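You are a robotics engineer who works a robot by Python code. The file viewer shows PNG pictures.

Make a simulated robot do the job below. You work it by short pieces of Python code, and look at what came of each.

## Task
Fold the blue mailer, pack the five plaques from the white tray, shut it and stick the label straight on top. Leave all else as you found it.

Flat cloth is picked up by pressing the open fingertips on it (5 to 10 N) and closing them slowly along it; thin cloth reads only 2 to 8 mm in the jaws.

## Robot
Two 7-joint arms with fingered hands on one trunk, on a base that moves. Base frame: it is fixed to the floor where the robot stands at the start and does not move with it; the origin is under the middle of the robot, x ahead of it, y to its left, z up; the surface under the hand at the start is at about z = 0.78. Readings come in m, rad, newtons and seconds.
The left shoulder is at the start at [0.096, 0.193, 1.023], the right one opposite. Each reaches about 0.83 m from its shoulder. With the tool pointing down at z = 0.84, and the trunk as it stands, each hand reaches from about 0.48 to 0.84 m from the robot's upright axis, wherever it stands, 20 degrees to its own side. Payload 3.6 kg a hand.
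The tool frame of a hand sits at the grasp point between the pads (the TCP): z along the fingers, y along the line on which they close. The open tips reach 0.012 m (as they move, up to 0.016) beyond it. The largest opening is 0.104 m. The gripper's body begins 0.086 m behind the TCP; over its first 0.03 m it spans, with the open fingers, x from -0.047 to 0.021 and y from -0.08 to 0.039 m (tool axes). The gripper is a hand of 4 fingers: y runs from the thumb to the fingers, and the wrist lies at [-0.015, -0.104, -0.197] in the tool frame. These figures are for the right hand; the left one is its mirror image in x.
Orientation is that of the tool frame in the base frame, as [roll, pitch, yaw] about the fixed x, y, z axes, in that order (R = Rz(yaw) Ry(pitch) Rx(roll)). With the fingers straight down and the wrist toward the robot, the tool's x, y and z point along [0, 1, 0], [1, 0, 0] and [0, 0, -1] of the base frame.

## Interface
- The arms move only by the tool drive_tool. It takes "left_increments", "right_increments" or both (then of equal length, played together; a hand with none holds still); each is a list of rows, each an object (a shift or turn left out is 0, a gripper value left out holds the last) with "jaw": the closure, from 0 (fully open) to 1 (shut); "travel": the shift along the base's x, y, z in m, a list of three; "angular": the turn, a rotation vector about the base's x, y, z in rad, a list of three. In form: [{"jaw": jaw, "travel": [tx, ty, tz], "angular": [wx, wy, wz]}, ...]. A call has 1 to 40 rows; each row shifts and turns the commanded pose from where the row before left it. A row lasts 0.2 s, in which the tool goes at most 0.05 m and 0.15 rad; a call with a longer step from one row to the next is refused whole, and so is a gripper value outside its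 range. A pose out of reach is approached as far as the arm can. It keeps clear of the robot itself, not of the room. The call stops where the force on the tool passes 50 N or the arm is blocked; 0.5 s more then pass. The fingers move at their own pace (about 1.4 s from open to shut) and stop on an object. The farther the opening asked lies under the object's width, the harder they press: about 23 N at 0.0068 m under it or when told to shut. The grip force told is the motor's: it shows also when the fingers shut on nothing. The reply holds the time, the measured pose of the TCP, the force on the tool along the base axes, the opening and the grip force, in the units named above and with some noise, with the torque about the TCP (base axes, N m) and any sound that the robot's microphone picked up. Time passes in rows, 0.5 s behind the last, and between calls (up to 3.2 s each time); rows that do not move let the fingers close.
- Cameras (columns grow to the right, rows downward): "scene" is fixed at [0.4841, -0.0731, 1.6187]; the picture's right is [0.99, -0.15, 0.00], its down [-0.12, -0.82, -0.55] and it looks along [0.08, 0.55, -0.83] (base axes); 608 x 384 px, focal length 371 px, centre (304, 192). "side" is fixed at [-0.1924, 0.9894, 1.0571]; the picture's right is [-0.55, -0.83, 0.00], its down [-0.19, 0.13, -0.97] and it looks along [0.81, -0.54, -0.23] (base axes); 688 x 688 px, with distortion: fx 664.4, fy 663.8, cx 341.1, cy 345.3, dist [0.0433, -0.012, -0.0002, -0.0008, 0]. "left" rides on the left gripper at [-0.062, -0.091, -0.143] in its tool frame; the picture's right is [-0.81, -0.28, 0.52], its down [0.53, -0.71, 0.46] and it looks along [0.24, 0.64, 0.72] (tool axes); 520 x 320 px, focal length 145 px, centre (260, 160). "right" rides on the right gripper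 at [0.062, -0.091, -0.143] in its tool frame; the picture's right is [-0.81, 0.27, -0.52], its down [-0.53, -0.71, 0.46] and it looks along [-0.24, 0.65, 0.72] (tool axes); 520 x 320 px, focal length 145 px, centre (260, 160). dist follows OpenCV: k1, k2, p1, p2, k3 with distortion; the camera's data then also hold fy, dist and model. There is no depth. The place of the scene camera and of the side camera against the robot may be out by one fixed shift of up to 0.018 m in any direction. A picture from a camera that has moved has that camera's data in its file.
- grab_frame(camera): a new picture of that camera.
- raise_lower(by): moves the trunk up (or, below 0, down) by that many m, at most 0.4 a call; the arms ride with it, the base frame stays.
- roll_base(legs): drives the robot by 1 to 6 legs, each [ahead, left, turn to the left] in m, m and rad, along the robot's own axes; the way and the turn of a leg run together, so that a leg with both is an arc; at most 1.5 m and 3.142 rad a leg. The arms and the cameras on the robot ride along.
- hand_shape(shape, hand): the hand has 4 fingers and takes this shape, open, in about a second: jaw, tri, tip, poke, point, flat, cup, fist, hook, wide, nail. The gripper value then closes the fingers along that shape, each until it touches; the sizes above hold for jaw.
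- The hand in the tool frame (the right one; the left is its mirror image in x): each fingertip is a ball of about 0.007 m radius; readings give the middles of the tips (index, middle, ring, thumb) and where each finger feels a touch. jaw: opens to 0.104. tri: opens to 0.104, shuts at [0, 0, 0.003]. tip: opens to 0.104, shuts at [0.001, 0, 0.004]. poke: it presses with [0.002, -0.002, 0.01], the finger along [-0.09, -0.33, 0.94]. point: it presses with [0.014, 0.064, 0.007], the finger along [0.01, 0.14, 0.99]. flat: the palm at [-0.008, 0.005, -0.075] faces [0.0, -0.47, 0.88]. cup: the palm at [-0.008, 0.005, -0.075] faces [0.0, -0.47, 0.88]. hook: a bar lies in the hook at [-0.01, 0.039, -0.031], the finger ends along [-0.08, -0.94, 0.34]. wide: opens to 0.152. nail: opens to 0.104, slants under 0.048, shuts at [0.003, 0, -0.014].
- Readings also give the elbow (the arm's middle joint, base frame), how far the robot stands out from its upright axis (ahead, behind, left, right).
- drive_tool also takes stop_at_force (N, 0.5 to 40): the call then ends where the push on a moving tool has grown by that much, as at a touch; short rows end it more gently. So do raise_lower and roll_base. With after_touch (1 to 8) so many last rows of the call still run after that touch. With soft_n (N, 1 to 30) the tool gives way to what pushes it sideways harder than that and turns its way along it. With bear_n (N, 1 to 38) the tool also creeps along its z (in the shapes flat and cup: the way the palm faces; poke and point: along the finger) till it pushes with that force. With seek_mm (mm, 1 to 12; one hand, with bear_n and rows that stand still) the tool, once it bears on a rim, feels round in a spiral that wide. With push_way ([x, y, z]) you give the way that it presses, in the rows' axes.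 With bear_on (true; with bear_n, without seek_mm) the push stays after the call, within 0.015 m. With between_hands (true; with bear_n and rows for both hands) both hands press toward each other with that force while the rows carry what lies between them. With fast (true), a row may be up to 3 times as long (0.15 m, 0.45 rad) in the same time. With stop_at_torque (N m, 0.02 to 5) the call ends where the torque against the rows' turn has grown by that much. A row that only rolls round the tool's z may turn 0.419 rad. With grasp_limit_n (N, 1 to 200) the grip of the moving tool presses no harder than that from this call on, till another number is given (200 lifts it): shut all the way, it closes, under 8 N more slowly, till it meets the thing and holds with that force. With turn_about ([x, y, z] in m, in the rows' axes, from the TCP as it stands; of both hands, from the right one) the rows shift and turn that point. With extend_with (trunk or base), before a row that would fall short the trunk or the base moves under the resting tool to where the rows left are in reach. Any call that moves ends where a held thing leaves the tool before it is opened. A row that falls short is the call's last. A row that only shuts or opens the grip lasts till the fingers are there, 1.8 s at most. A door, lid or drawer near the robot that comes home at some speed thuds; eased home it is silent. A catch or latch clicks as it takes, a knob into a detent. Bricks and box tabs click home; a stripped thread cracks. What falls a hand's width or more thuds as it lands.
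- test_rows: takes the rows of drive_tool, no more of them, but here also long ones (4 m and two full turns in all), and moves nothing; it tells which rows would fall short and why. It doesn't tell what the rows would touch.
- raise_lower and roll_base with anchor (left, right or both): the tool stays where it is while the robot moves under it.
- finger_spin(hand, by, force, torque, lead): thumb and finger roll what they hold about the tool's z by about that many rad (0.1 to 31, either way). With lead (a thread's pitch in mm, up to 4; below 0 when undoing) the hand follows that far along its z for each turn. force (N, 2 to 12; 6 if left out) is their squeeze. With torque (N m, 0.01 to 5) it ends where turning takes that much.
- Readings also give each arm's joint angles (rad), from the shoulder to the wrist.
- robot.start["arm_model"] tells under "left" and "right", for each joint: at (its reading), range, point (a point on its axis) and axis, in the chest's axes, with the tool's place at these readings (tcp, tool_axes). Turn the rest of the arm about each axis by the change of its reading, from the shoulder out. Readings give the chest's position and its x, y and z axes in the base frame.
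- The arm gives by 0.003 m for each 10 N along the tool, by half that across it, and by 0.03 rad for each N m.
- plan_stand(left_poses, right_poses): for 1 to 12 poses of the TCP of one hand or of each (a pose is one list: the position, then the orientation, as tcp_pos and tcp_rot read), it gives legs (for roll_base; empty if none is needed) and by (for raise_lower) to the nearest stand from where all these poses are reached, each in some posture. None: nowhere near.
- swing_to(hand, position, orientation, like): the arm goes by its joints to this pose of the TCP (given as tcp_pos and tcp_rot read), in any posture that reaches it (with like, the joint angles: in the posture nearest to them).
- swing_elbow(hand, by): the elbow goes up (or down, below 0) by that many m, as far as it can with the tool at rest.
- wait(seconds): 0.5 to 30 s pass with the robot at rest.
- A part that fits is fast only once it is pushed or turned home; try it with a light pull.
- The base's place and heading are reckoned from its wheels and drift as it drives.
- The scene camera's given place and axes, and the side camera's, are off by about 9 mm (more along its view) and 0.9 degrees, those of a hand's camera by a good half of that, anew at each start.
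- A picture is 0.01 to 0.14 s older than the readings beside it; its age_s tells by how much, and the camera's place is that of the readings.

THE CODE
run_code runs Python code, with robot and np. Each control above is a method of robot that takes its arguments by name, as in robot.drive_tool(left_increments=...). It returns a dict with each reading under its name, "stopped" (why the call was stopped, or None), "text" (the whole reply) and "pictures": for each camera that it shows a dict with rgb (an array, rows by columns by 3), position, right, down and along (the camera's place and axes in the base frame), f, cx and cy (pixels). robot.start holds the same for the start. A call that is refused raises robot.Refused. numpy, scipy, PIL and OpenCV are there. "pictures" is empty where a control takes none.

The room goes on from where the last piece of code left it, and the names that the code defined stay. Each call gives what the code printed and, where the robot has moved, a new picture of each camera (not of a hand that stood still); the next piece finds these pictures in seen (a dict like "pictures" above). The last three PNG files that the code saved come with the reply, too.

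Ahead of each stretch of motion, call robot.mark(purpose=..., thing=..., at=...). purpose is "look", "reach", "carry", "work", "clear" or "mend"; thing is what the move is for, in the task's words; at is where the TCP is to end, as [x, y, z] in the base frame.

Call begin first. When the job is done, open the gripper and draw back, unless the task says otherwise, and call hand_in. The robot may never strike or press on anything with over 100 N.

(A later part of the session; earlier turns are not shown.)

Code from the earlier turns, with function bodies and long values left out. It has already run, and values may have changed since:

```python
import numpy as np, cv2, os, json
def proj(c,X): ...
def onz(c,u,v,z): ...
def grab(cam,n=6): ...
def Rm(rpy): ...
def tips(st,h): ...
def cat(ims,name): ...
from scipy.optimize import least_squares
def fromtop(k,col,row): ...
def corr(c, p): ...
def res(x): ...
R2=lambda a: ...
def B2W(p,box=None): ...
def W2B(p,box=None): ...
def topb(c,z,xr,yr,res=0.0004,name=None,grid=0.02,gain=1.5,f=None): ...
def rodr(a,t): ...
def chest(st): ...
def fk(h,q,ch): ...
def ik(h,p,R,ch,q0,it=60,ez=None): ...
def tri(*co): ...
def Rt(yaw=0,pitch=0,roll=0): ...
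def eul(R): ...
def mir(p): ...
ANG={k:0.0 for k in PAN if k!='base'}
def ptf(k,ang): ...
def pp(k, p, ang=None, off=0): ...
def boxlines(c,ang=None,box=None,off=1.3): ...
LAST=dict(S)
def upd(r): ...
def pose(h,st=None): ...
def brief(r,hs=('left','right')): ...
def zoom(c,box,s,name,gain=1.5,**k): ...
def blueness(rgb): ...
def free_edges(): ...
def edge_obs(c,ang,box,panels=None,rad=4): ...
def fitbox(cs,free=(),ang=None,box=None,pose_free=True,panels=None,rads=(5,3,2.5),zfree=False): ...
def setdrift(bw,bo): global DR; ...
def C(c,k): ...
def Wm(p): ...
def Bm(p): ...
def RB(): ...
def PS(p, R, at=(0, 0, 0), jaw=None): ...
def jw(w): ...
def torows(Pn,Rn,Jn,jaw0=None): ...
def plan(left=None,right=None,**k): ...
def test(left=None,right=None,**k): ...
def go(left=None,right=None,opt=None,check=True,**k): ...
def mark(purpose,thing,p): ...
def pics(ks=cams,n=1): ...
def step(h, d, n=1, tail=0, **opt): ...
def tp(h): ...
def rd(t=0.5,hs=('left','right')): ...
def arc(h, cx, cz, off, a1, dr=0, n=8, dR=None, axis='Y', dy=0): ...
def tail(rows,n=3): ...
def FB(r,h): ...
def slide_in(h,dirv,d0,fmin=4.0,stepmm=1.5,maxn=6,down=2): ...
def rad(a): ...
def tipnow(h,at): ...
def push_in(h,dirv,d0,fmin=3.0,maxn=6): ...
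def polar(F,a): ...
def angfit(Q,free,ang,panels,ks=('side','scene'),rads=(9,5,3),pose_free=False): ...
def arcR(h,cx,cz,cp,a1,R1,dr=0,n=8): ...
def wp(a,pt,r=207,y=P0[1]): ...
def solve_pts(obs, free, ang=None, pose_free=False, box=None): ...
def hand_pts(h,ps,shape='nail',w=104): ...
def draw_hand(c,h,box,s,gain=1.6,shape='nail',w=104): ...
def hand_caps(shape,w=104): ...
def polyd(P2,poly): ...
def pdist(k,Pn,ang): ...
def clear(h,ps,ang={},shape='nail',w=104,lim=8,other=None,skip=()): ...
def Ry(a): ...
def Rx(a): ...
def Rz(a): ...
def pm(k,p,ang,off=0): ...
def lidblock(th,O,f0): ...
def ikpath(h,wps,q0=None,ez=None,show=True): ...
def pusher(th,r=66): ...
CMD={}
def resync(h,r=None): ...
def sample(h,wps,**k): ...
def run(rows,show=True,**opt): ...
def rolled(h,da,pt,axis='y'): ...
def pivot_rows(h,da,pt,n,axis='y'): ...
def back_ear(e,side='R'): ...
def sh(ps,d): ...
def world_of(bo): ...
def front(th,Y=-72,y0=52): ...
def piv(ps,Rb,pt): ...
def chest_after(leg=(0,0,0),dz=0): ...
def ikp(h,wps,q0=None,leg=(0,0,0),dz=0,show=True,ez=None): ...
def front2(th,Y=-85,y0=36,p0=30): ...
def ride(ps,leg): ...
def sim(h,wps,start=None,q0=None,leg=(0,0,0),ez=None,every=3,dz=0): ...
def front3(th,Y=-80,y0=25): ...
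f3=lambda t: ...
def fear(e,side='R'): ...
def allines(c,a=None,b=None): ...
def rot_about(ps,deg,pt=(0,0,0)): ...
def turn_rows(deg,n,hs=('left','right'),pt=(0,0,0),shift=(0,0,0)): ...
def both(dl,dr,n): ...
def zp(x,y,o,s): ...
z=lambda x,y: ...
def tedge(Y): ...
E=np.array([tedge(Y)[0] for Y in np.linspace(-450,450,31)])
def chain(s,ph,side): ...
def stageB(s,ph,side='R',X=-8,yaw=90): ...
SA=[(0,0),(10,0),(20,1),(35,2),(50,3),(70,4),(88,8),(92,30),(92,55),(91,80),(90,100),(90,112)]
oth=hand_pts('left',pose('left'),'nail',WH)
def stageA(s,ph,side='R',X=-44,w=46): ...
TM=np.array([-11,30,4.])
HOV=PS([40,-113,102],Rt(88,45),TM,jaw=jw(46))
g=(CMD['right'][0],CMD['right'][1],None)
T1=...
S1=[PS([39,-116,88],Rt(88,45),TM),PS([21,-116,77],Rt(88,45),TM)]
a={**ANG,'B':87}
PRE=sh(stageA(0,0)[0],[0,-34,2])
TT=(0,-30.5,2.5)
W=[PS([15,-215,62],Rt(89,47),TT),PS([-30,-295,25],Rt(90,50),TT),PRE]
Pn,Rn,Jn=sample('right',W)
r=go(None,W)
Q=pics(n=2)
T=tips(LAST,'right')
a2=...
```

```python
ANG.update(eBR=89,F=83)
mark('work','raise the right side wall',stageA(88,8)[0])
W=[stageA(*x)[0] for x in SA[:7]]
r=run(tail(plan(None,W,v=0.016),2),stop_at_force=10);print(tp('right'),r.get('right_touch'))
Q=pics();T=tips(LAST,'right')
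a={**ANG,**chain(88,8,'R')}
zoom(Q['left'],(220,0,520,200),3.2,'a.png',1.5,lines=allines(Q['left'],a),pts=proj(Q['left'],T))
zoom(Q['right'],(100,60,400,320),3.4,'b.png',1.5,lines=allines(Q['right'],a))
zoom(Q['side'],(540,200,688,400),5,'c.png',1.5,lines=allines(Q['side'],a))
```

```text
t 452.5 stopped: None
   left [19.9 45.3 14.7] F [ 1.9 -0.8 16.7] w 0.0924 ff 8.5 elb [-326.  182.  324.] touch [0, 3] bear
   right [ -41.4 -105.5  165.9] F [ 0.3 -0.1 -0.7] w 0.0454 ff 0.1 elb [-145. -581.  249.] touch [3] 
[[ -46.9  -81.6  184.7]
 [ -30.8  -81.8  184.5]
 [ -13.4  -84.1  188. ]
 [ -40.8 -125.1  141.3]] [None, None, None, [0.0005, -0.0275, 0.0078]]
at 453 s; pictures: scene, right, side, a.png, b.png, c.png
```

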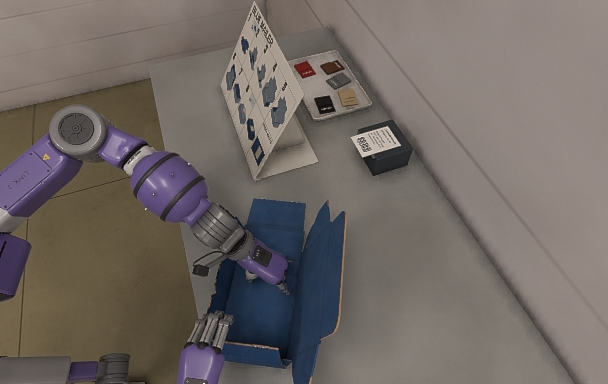

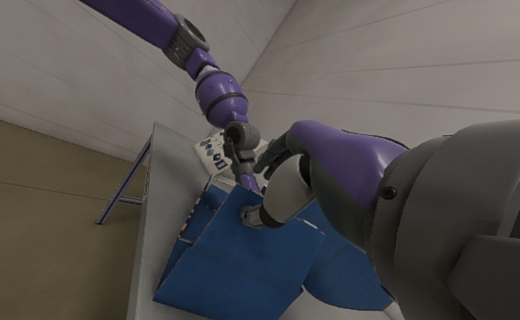

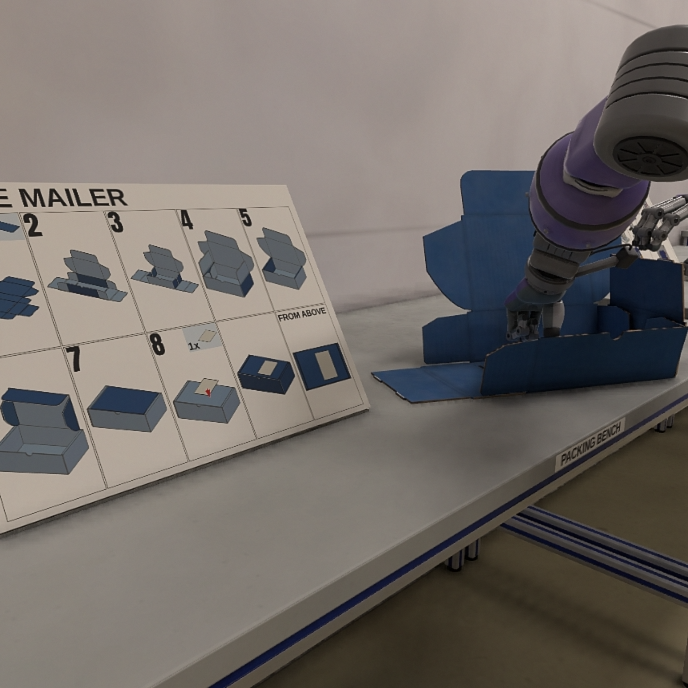

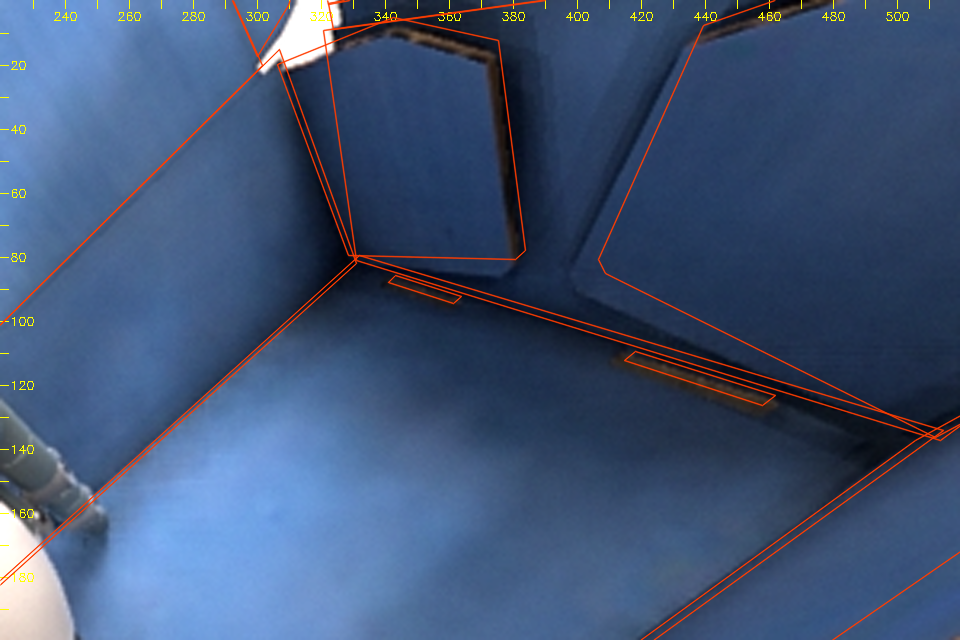

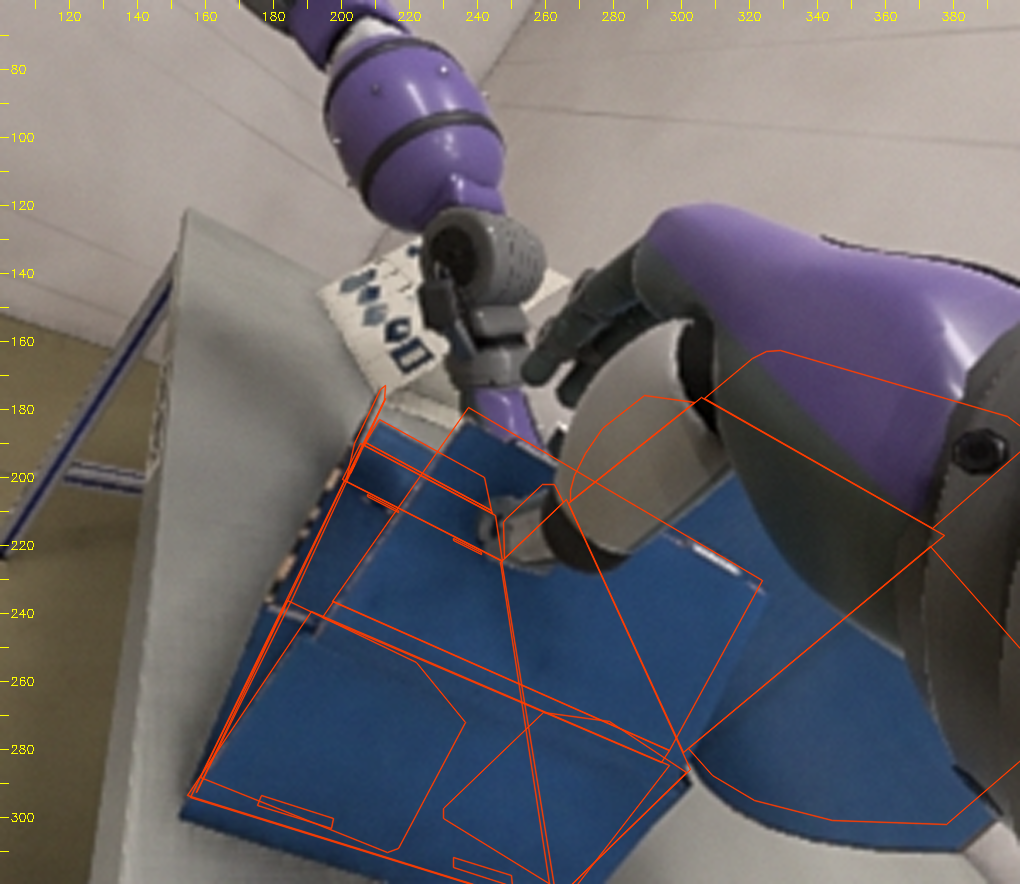

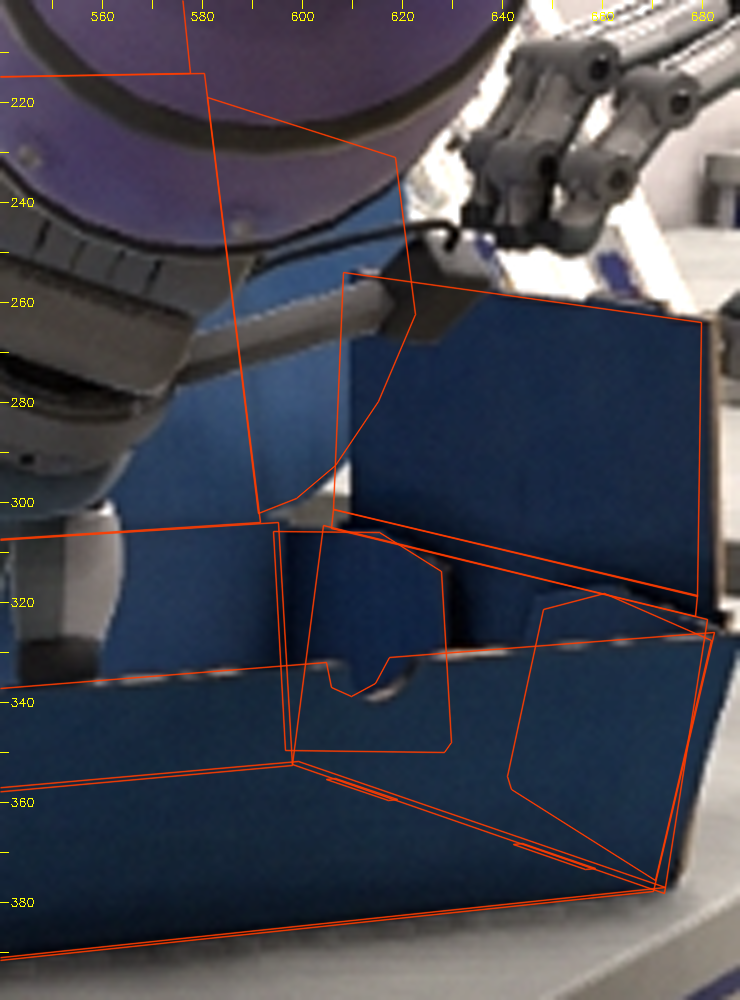

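```python
mark('work','bend the right inner wall over',stageA(90,105)[0])
W=[sh(stageA(*x)[0],[0,-2,0]) for x in [(91,30),(91,55),(91,80),(90,102)]]
r=run(tail(plan(None,W,v=0.016),3),stop_at_force=11);print(tp('right'),r.get('right_touch'),r.get('right_mean force'))
Q=pics();T=tips(LAST,'right')
a={**ANG,**chain(90,102,'R')}
zoom(Q['left'],(220,0,520,200),3.2,'a.png',1.8,lines=allines(Q['left'],a),pts=proj(Q['left'],T))
zoom(Q['right'],(100,120,400,320),3.4,'b.png',1.8,lines=allines(Q['right'],a))
zoom(Q['side'],(540,250,688,400),6,'c.png',1.8)
```

```text
!! right off its command by [ 0.3 -1.4  6.3]
t 457.9 stopped: None
   left [19.5 45.3 14.8] F [ 2.2 -0.2 16.1] w 0.0924 ff 9.3 elb [-326.  182.  324.] touch [0, 3] bear
   right [-42.9 -38.3 105.8] F [-0.1 -1.2  8.2] w 0.0449 ff 0.1 elb [-117. -501.  292.] touch [3] 
[[-47.7 -10.8 118.9]
 [-31.6 -11.5 118.8]
 [-14.3 -13.5 122.8]
 [-44.1 -61.3  87. ]] [None, None, None, [0.0037, -0.0324, 0.0118]] [-0.4, -1.15, 8.18]
at 458 s; pictures: scene, right, side, a.png, b.png, c.png
```

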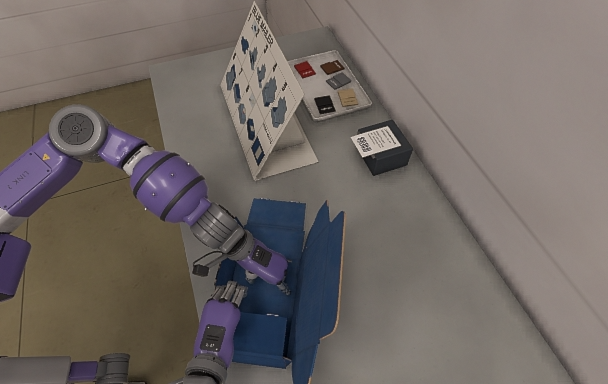

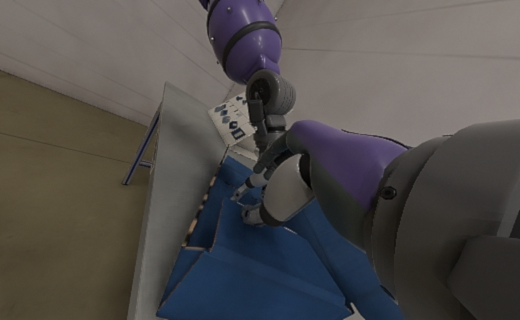

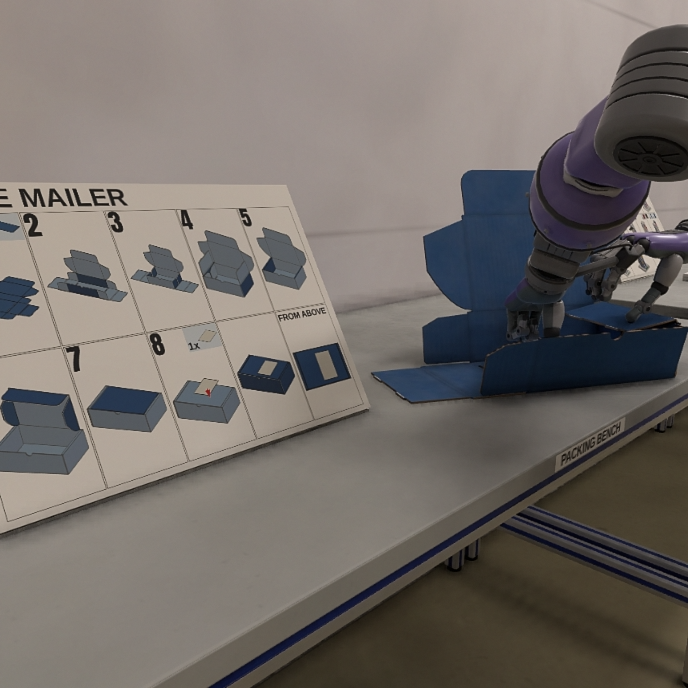

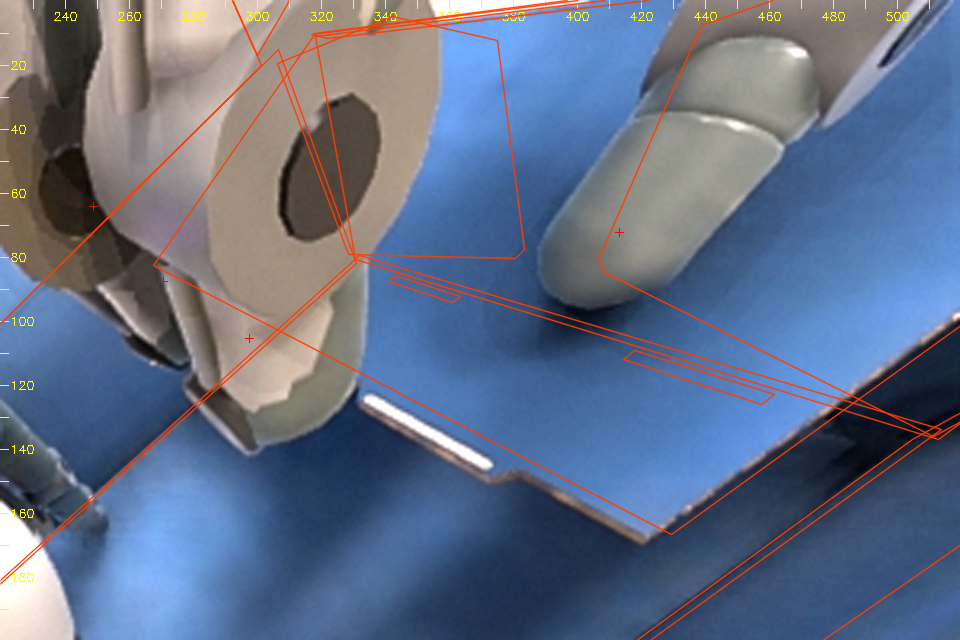

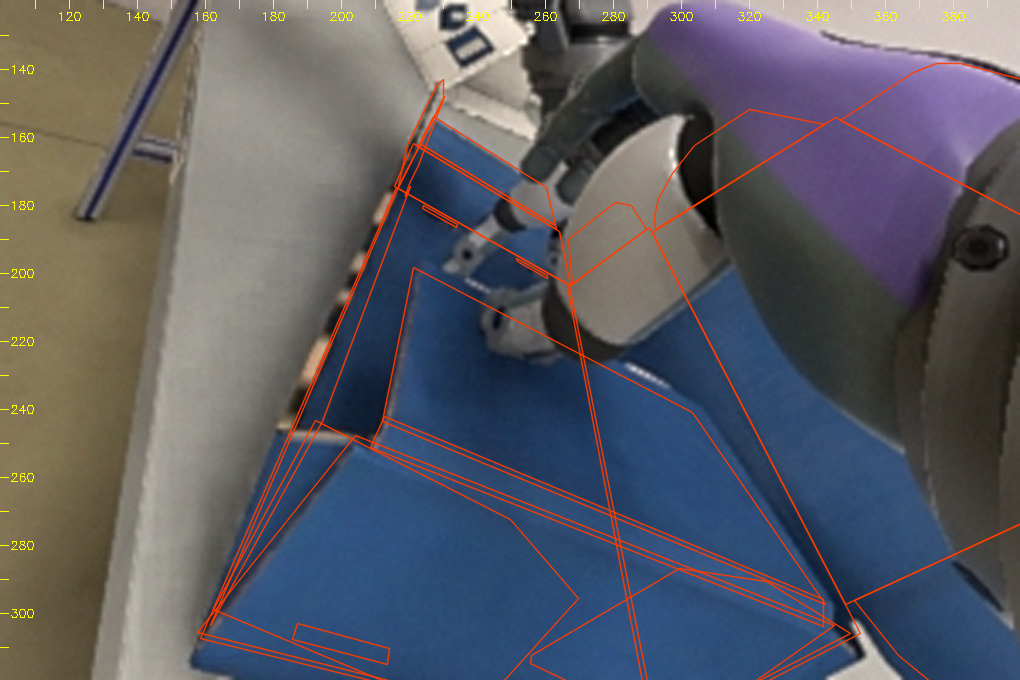

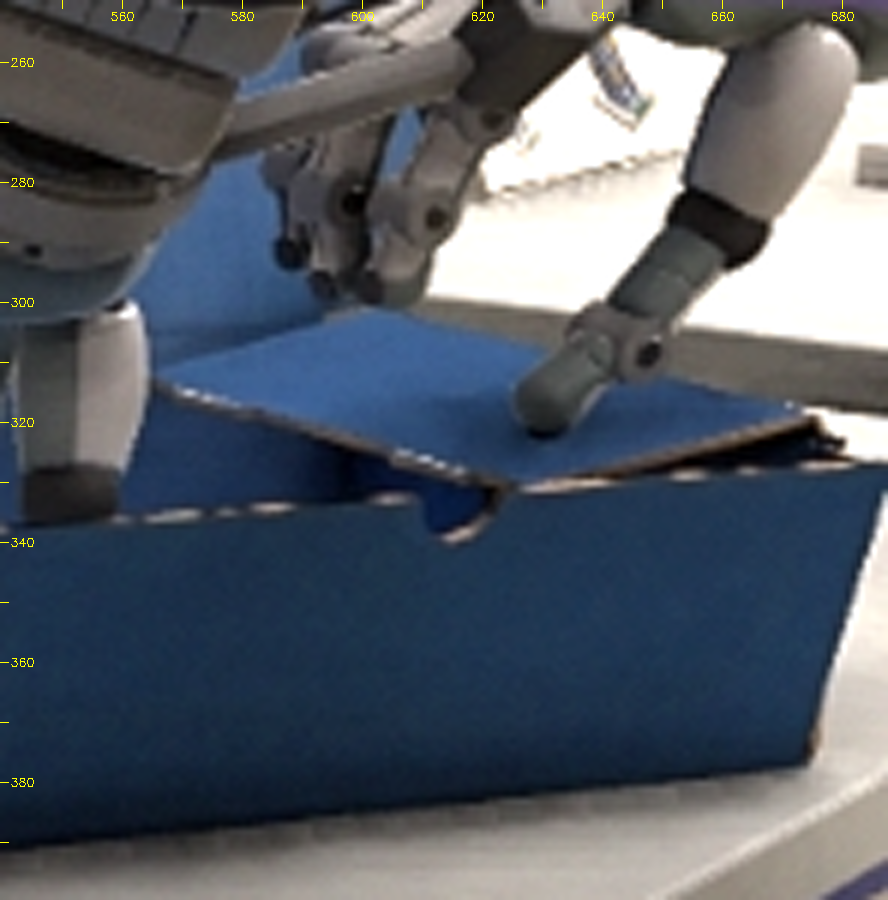

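```python
mark('reach','outer face of the right inner wall',stageB(45,45)[0])
r=step('right',[0,-1,9],3,tail=3);print(tp('right')[3],r.get('right_mean force'))
def relA(s,ph,side='R',X=-44,w=46,pit=45,ri=52):
    sg=-1 if side=='R' else 1;p=pm('i'+side,[X,sg*(204+ri)],chain(s,ph,side),-9)
    return PS(p,Rt(-sg*90,pit),(0,-(w/2+7.5),2.5),jaw=jw(w))
W=[relA(84,76,pit=40),relA(65,58,pit=46),relA(45,40,pit=50),sh(relA(38,34,pit=50),[10,-30,4])]
r=go(None,W,v=0.022);print(tp('right'))
Q=pics();T=tips(LAST,'right')
a={**ANG,**chain(45,40,'R')}
zoom(Q['left'],(220,0,520,200),3.2,'a.png',1.8,lines=allines(Q['left'],a))
zoom(Q['right'],(100,120,400,320),3.4,'b.png',1.8,lines=allines(Q['right'],a))
zoom(Q['side'],(540,230,688,400),5,'c.png',1.8,lines=allines(Q['side'],a))
```

```text
t 459.6 stopped: None
   left [19.6 45.3 14.8] F [ 1.5 -0.5 16.4] w 0.0924 ff 9.1 elb [-326.  182.  324.] touch [0, 3] bear
   right [-43.1 -39.  109.1] F [0.8 0.5 3.4] w 0.0471 ff 0.0 elb [-115. -501.  296.] touch [3] 
[-43.2 -63.9  88.1] [0.93, 0.25, 3.44]
11 rows: ['every row is in reach']
t 462.4 stopped: None
   left [19.6 45.3 14.9] F [ 0.8 -0.8 16.5] w 0.0924 ff 9.5 elb [-326.  182.  324.] touch [0, 3] bear
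   right [ -32.9 -221.6  128.3] F [ 0.1  0.2 -0.1] w 0.045 ff 0.1 elb [-206. -658.  206.] touch [] 
[[ -38.5 -199.2  148.8]
 [ -22.4 -199.3  148.6]
 [  -5.  -201.9  152. ]
 [ -33.1 -239.3  103. ]]
at 462 s; pictures: scene, right, side, a.png, b.png, c.png
```

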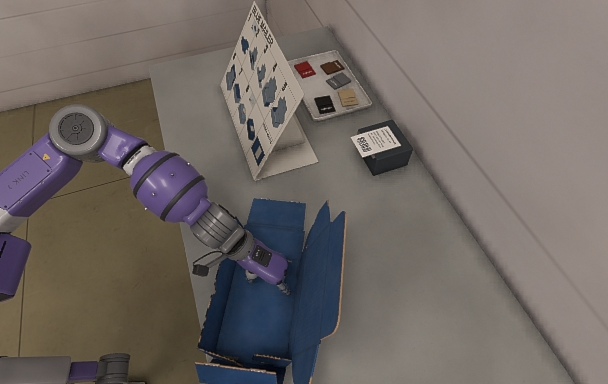

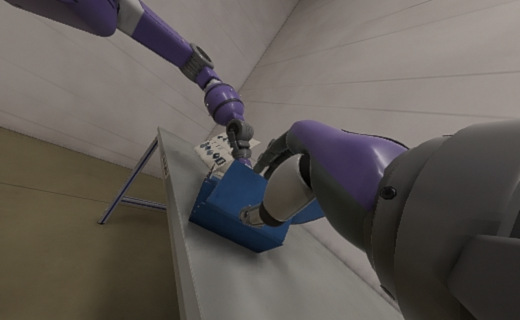

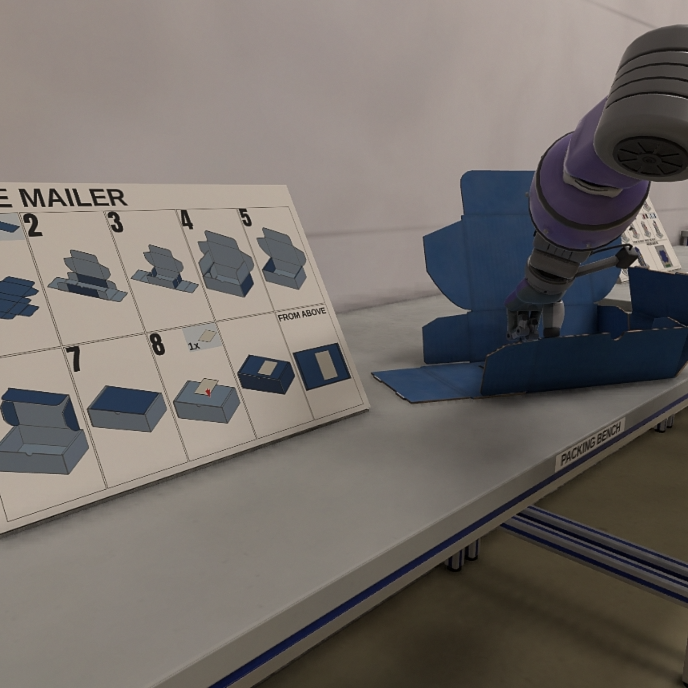

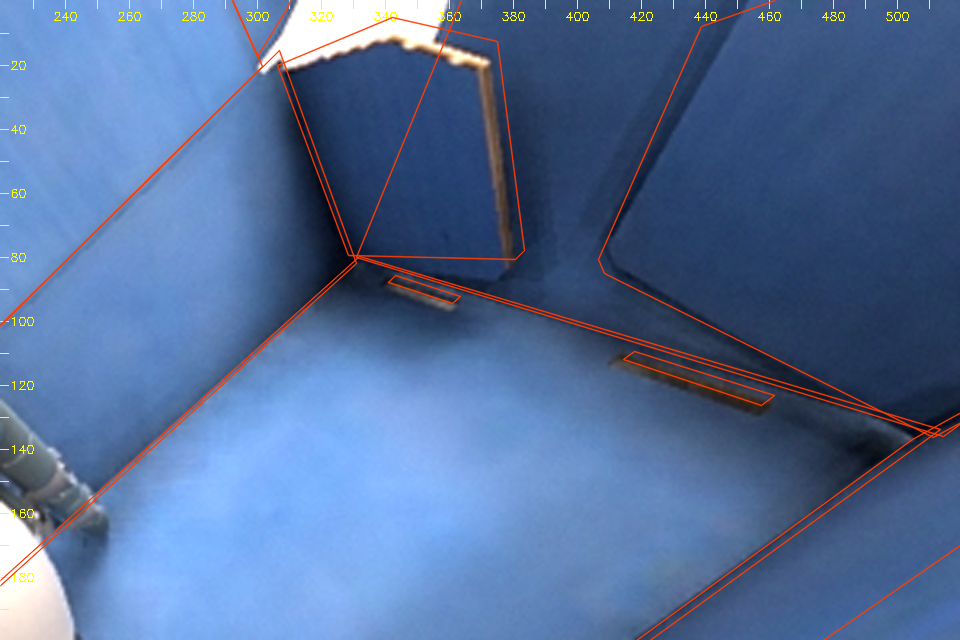

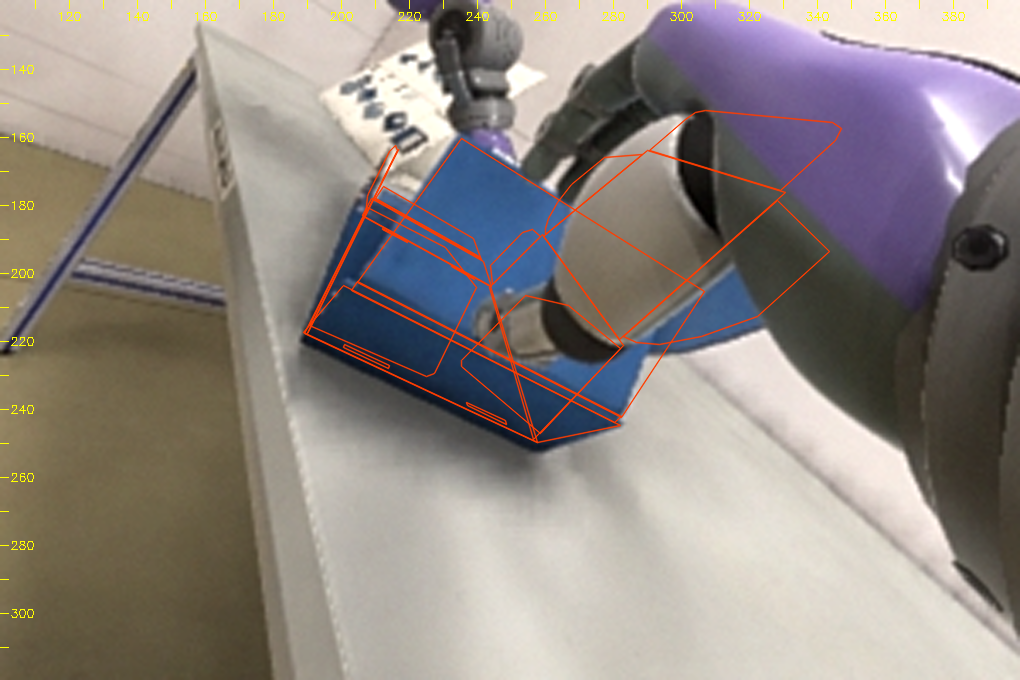

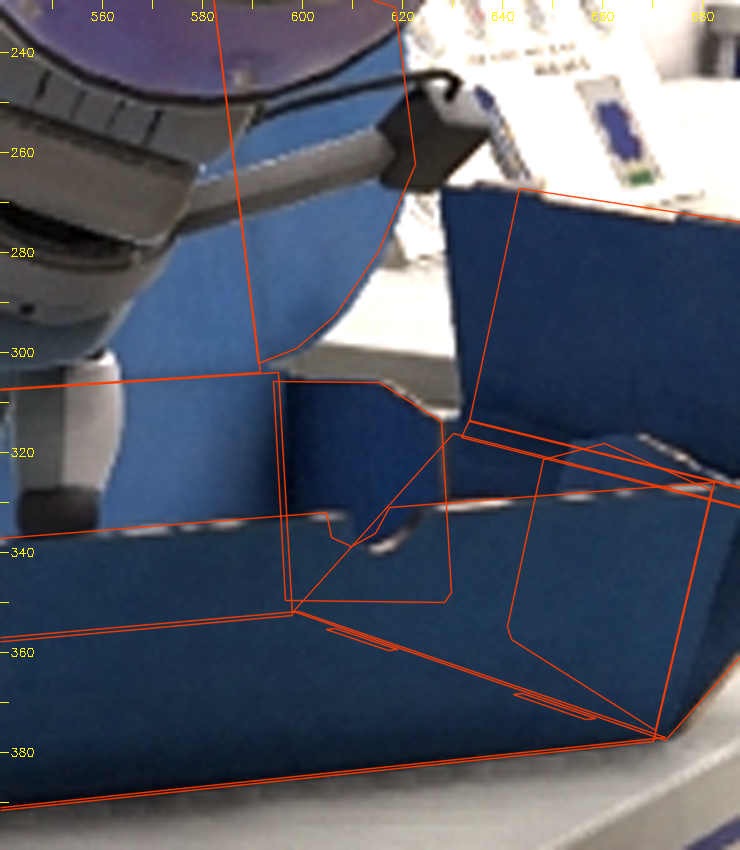

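```python
Q=pics(n=3)
zoom(Q['right'],(180,150,310,260),8,'b.png',2.0,lines=[])
zoom(Q['scene'],(185,335,305,384),8,'a.png',1.6,lines=allines(Q['scene'],{**ANG,**chain(50,55,'R')}))
L=Q['left'];z=lambda x,y:zp(x,y,(220,0),3.2)
zoom(Q['left'],(200,0,520,320),3,'c.png',1.8,lines=allines(Q['left'],{**ANG,**chain(50,55,'R'),'F':80}))
```

```text
at 462 s; pictures: b.png, a.png, c.png
```

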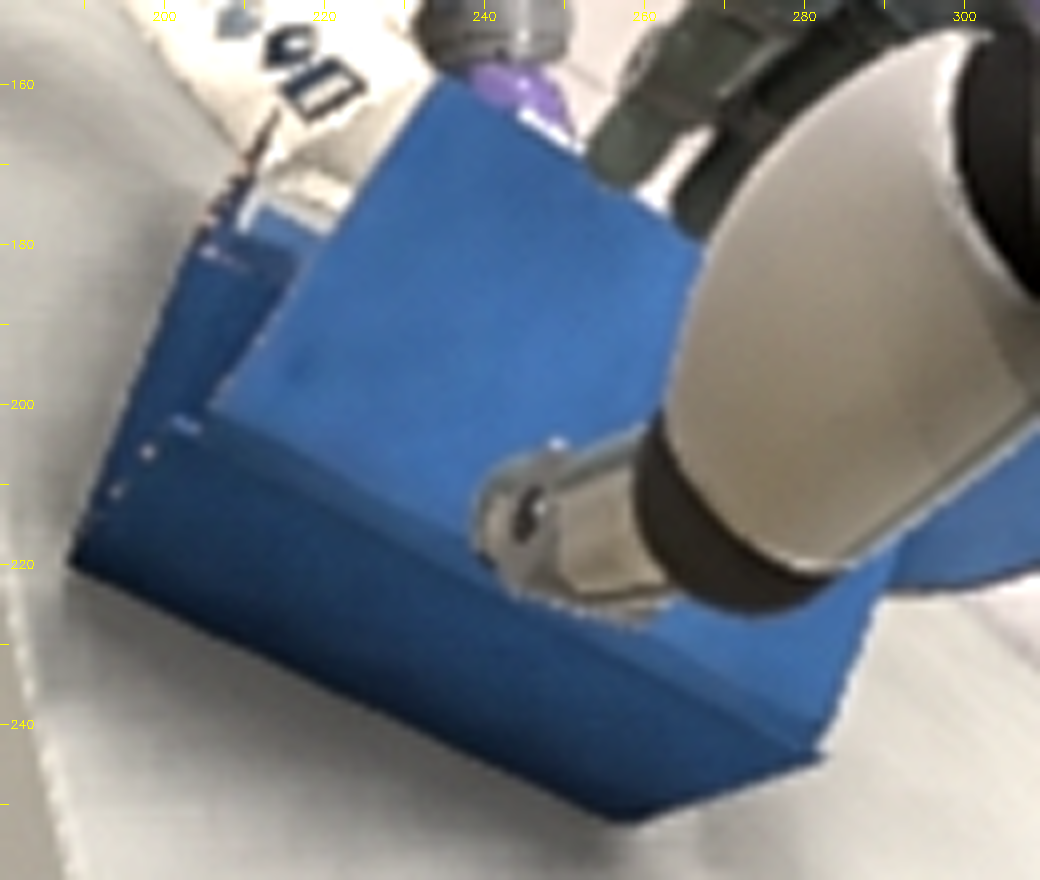

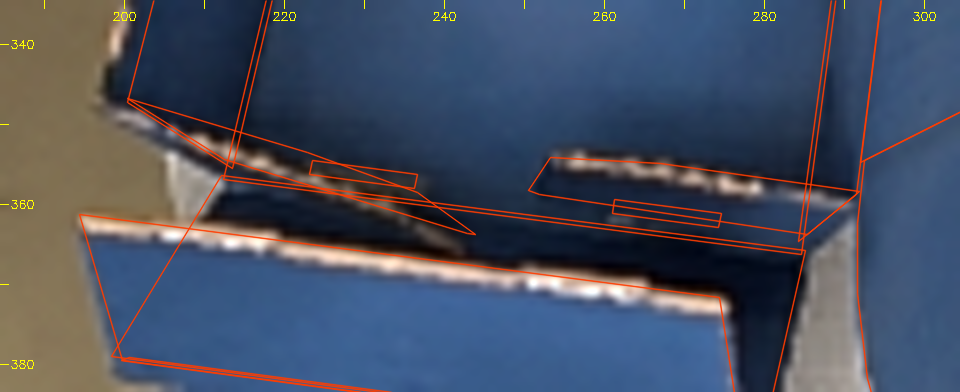

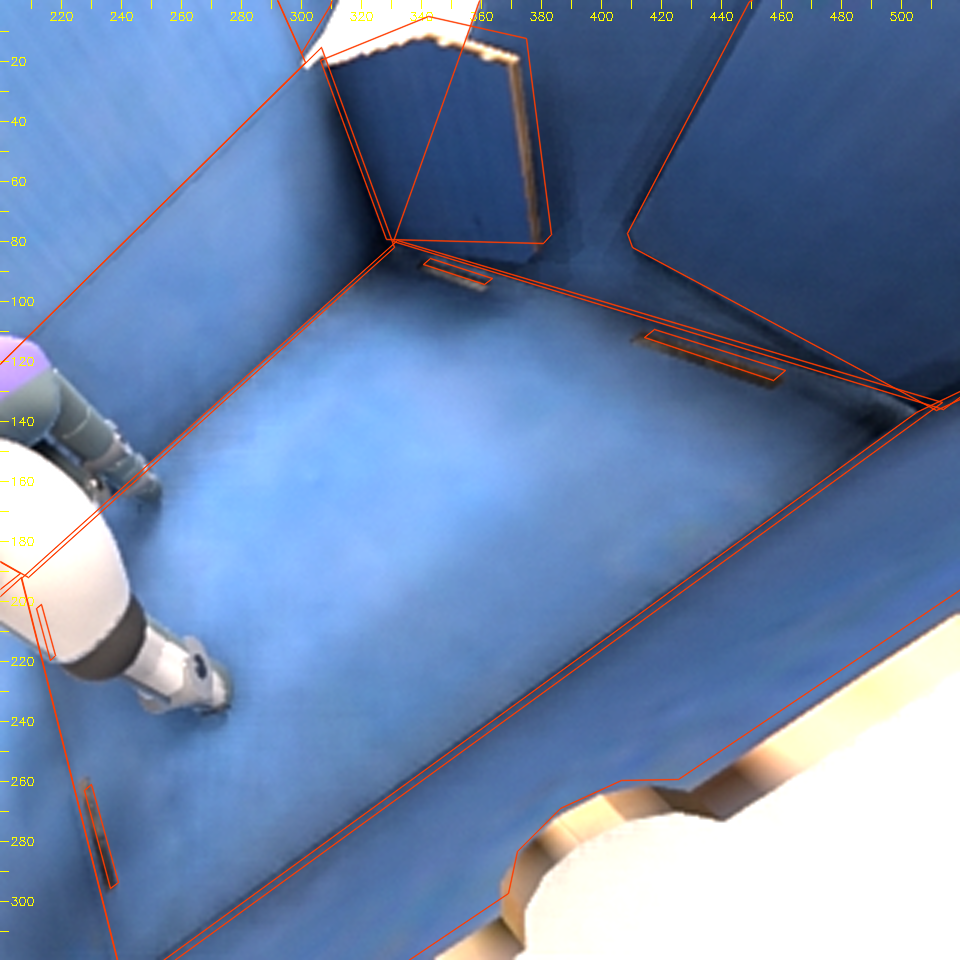

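```python
Rr=Q['right'];z=lambda x,y:zp(x,y,(180,150),8)
ob=[('sR',(-77,-119.5),z(68,563)),('sR',(77,-119.5),z(628,826)),('sR',(77,-198),z(830,757)),('iR',(-70,-280),z(441,78)),('iR',(-73,-204),z(205,410)),('sR',(-77,-198),z(170,420))]
def f(x):
    a=chain(x[3],x[4],'R')
    return np.r_[np.concatenate([proj(Rr,B2W(pp(k,p,a,-1.3)+x[:3]/1000))[0]-u for k,p,u in ob]),x[:3]*0.05]
s=least_squares(f,[0,0,0,50,55.]);print(s.x.round(1),s.fun.round(1))
ANG.update(F=78,eBR=93)
```

```text
[ 0.4 -3.1 -0.5 48.8 61. ] [-0.6 -0.1 -0.3 -0.3 -0.3  0.4 -0.5 -0.8  1.1 -0.3  0.3  1.   0.  -0.2
 -0. ]
at 462 s; pictures: none, as the robot has not moved
```

```python
OFFR=np.array([0,-3,-0.5])
def stageB(s,ph,side='R',X=-8,yaw=90,free=None):
    sg=-1 if side=='R' else 1;ang=chain(s,ph,side);ab=s+ph
    ri=np.interp(ab,[110,170,270],[56,54,45]);f=pm('i'+side,[X,sg*(204+ri)],ang,-8.4)
    t=pm('s'+side,[X,sg*(119.5+np.interp(ab,[170,270],[33,36]))],ang,-8.4)
    d=f-t;w=np.hypot(d[1],d[2])-14.6;pit=np.degrees(np.arctan2(d[2],-sg*d[1]))
    if free:w,pit=free
    return PS(f,Rt(-sg*yaw,pit),(0,w/2+7,3.5),jaw=jw(w)),ang,f,w,pit
B1=[(49,61,(73,55)),(62,75,(73,54)),(70,84,(73,53)),(78,92,None)]
for s,ph,fr in B1+[(87,102,None),(89,120,None),(90,140,None),(90,160,None),(90,172,None),(90,180,None)]:
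    ps,ang,p,w,pit=stageB(s,ph,free=fr);print(s,ph,p.round(),'w %.0f pit %.0f'%(w,pit),clear('right',ps,ang,'jaw',w,lim=6,other=oth))
W=[sh(stageB(49,61,free=(66,54))[0],OFFR+[0,-14,8])]+[sh(stageB(s,ph,free=fr)[0],OFFR) for s,ph,fr in B1]
mark('work','roll the right inner wall over',W[-1])
r=run(tail(plan(None,W,v=0.018),2),stop_at_force=9) if test(None,W) else None
print(tp('right'),r.get('right_touch'))
Q=pics();T=tips(LAST,'right')
a={**ANG,**chain(78,92,'R')}
zoom(Q['left'],(220,0,520,200),3.2,'a.png',1.8,lines=allines(Q['left'],a))
zoom(Q['right'],(100,120,400,320),3.4,'b.png',1.8,lines=allines(Q['right'],a))
zoom(Q['side'],(540,250,688,400),6,'c.png',1.8,lines=allines(Q['side'],a))
```

```text
49 61 [  -8. -161.  122.] w 73 pit 55 ['f-iR 1']
62 75 [  -8. -121.  120.] w 73 pit 54 ['f-iR 1']
70 84 [ -8. -99. 112.] w 73 pit 53 ['f-iR 1']
78 92 [ -8. -81. 101.] w 73 pit 52 ['th-eFR -1', 'th-sR 0', 'f-iR 0']
87 102 [ -8. -66.  84.] w 66 pit 38 ['th-eFR -6', 'th-sR -0', 'f-iR 0']
89 120 [ -8. -67.  66.] w 54 pit 27 ['th-eFR -6', 'th-sR -0', 'f-iR 0']
90 140 [ -8. -76.  50.] w 39 pit 15 ['th-eFR -6', 'th-sR -1', 'f-iR 0']
90 160 [ -8. -90.  40.] w 24 pit 5 ['th-eFR -6', 'th-sR -1', 'f-iR 0']
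90 172 [ -8. -99.  36.] w 14 pit -2 ['th-eFR -6', 'th-sR -1', 'th-tR 4', 'f-iR 0']
90 180 [  -8. -105.   35.] w 8 pit -6 ['th-eFR -6', 'f-eBR 0', 'th-sR -2', 'th-tR 2', 'th-iR 4', 'f-iR 0']
6 rows: ['every row is in reach']
t 469.0 stopped: None
   left [19.5 45.4 15. ] F [ 0.8 -0.6 16.6] w 0.0924 ff 9.1 elb [-326.  182.  324.] touch [0, 3] bear
   right [  -6.  -113.4   67.9] F [ 0.2 -0.7  1.1] w 0.0756 ff 0.0 elb [-151. -565.  157.] touch [0, 1] 
[[ -12.   -83.   100.2]
 [   5.5  -84.    98.7]
 [  22.3  -86.9  102.5]
 [  -5.7 -137.9   31.6]] [[0.0056, 0.0398, 0.0087], [-0.0114, 0.0386, 0.0078], None, None]
at 469 s; pictures: scene, right, side, a.png, b.png, c.png
```

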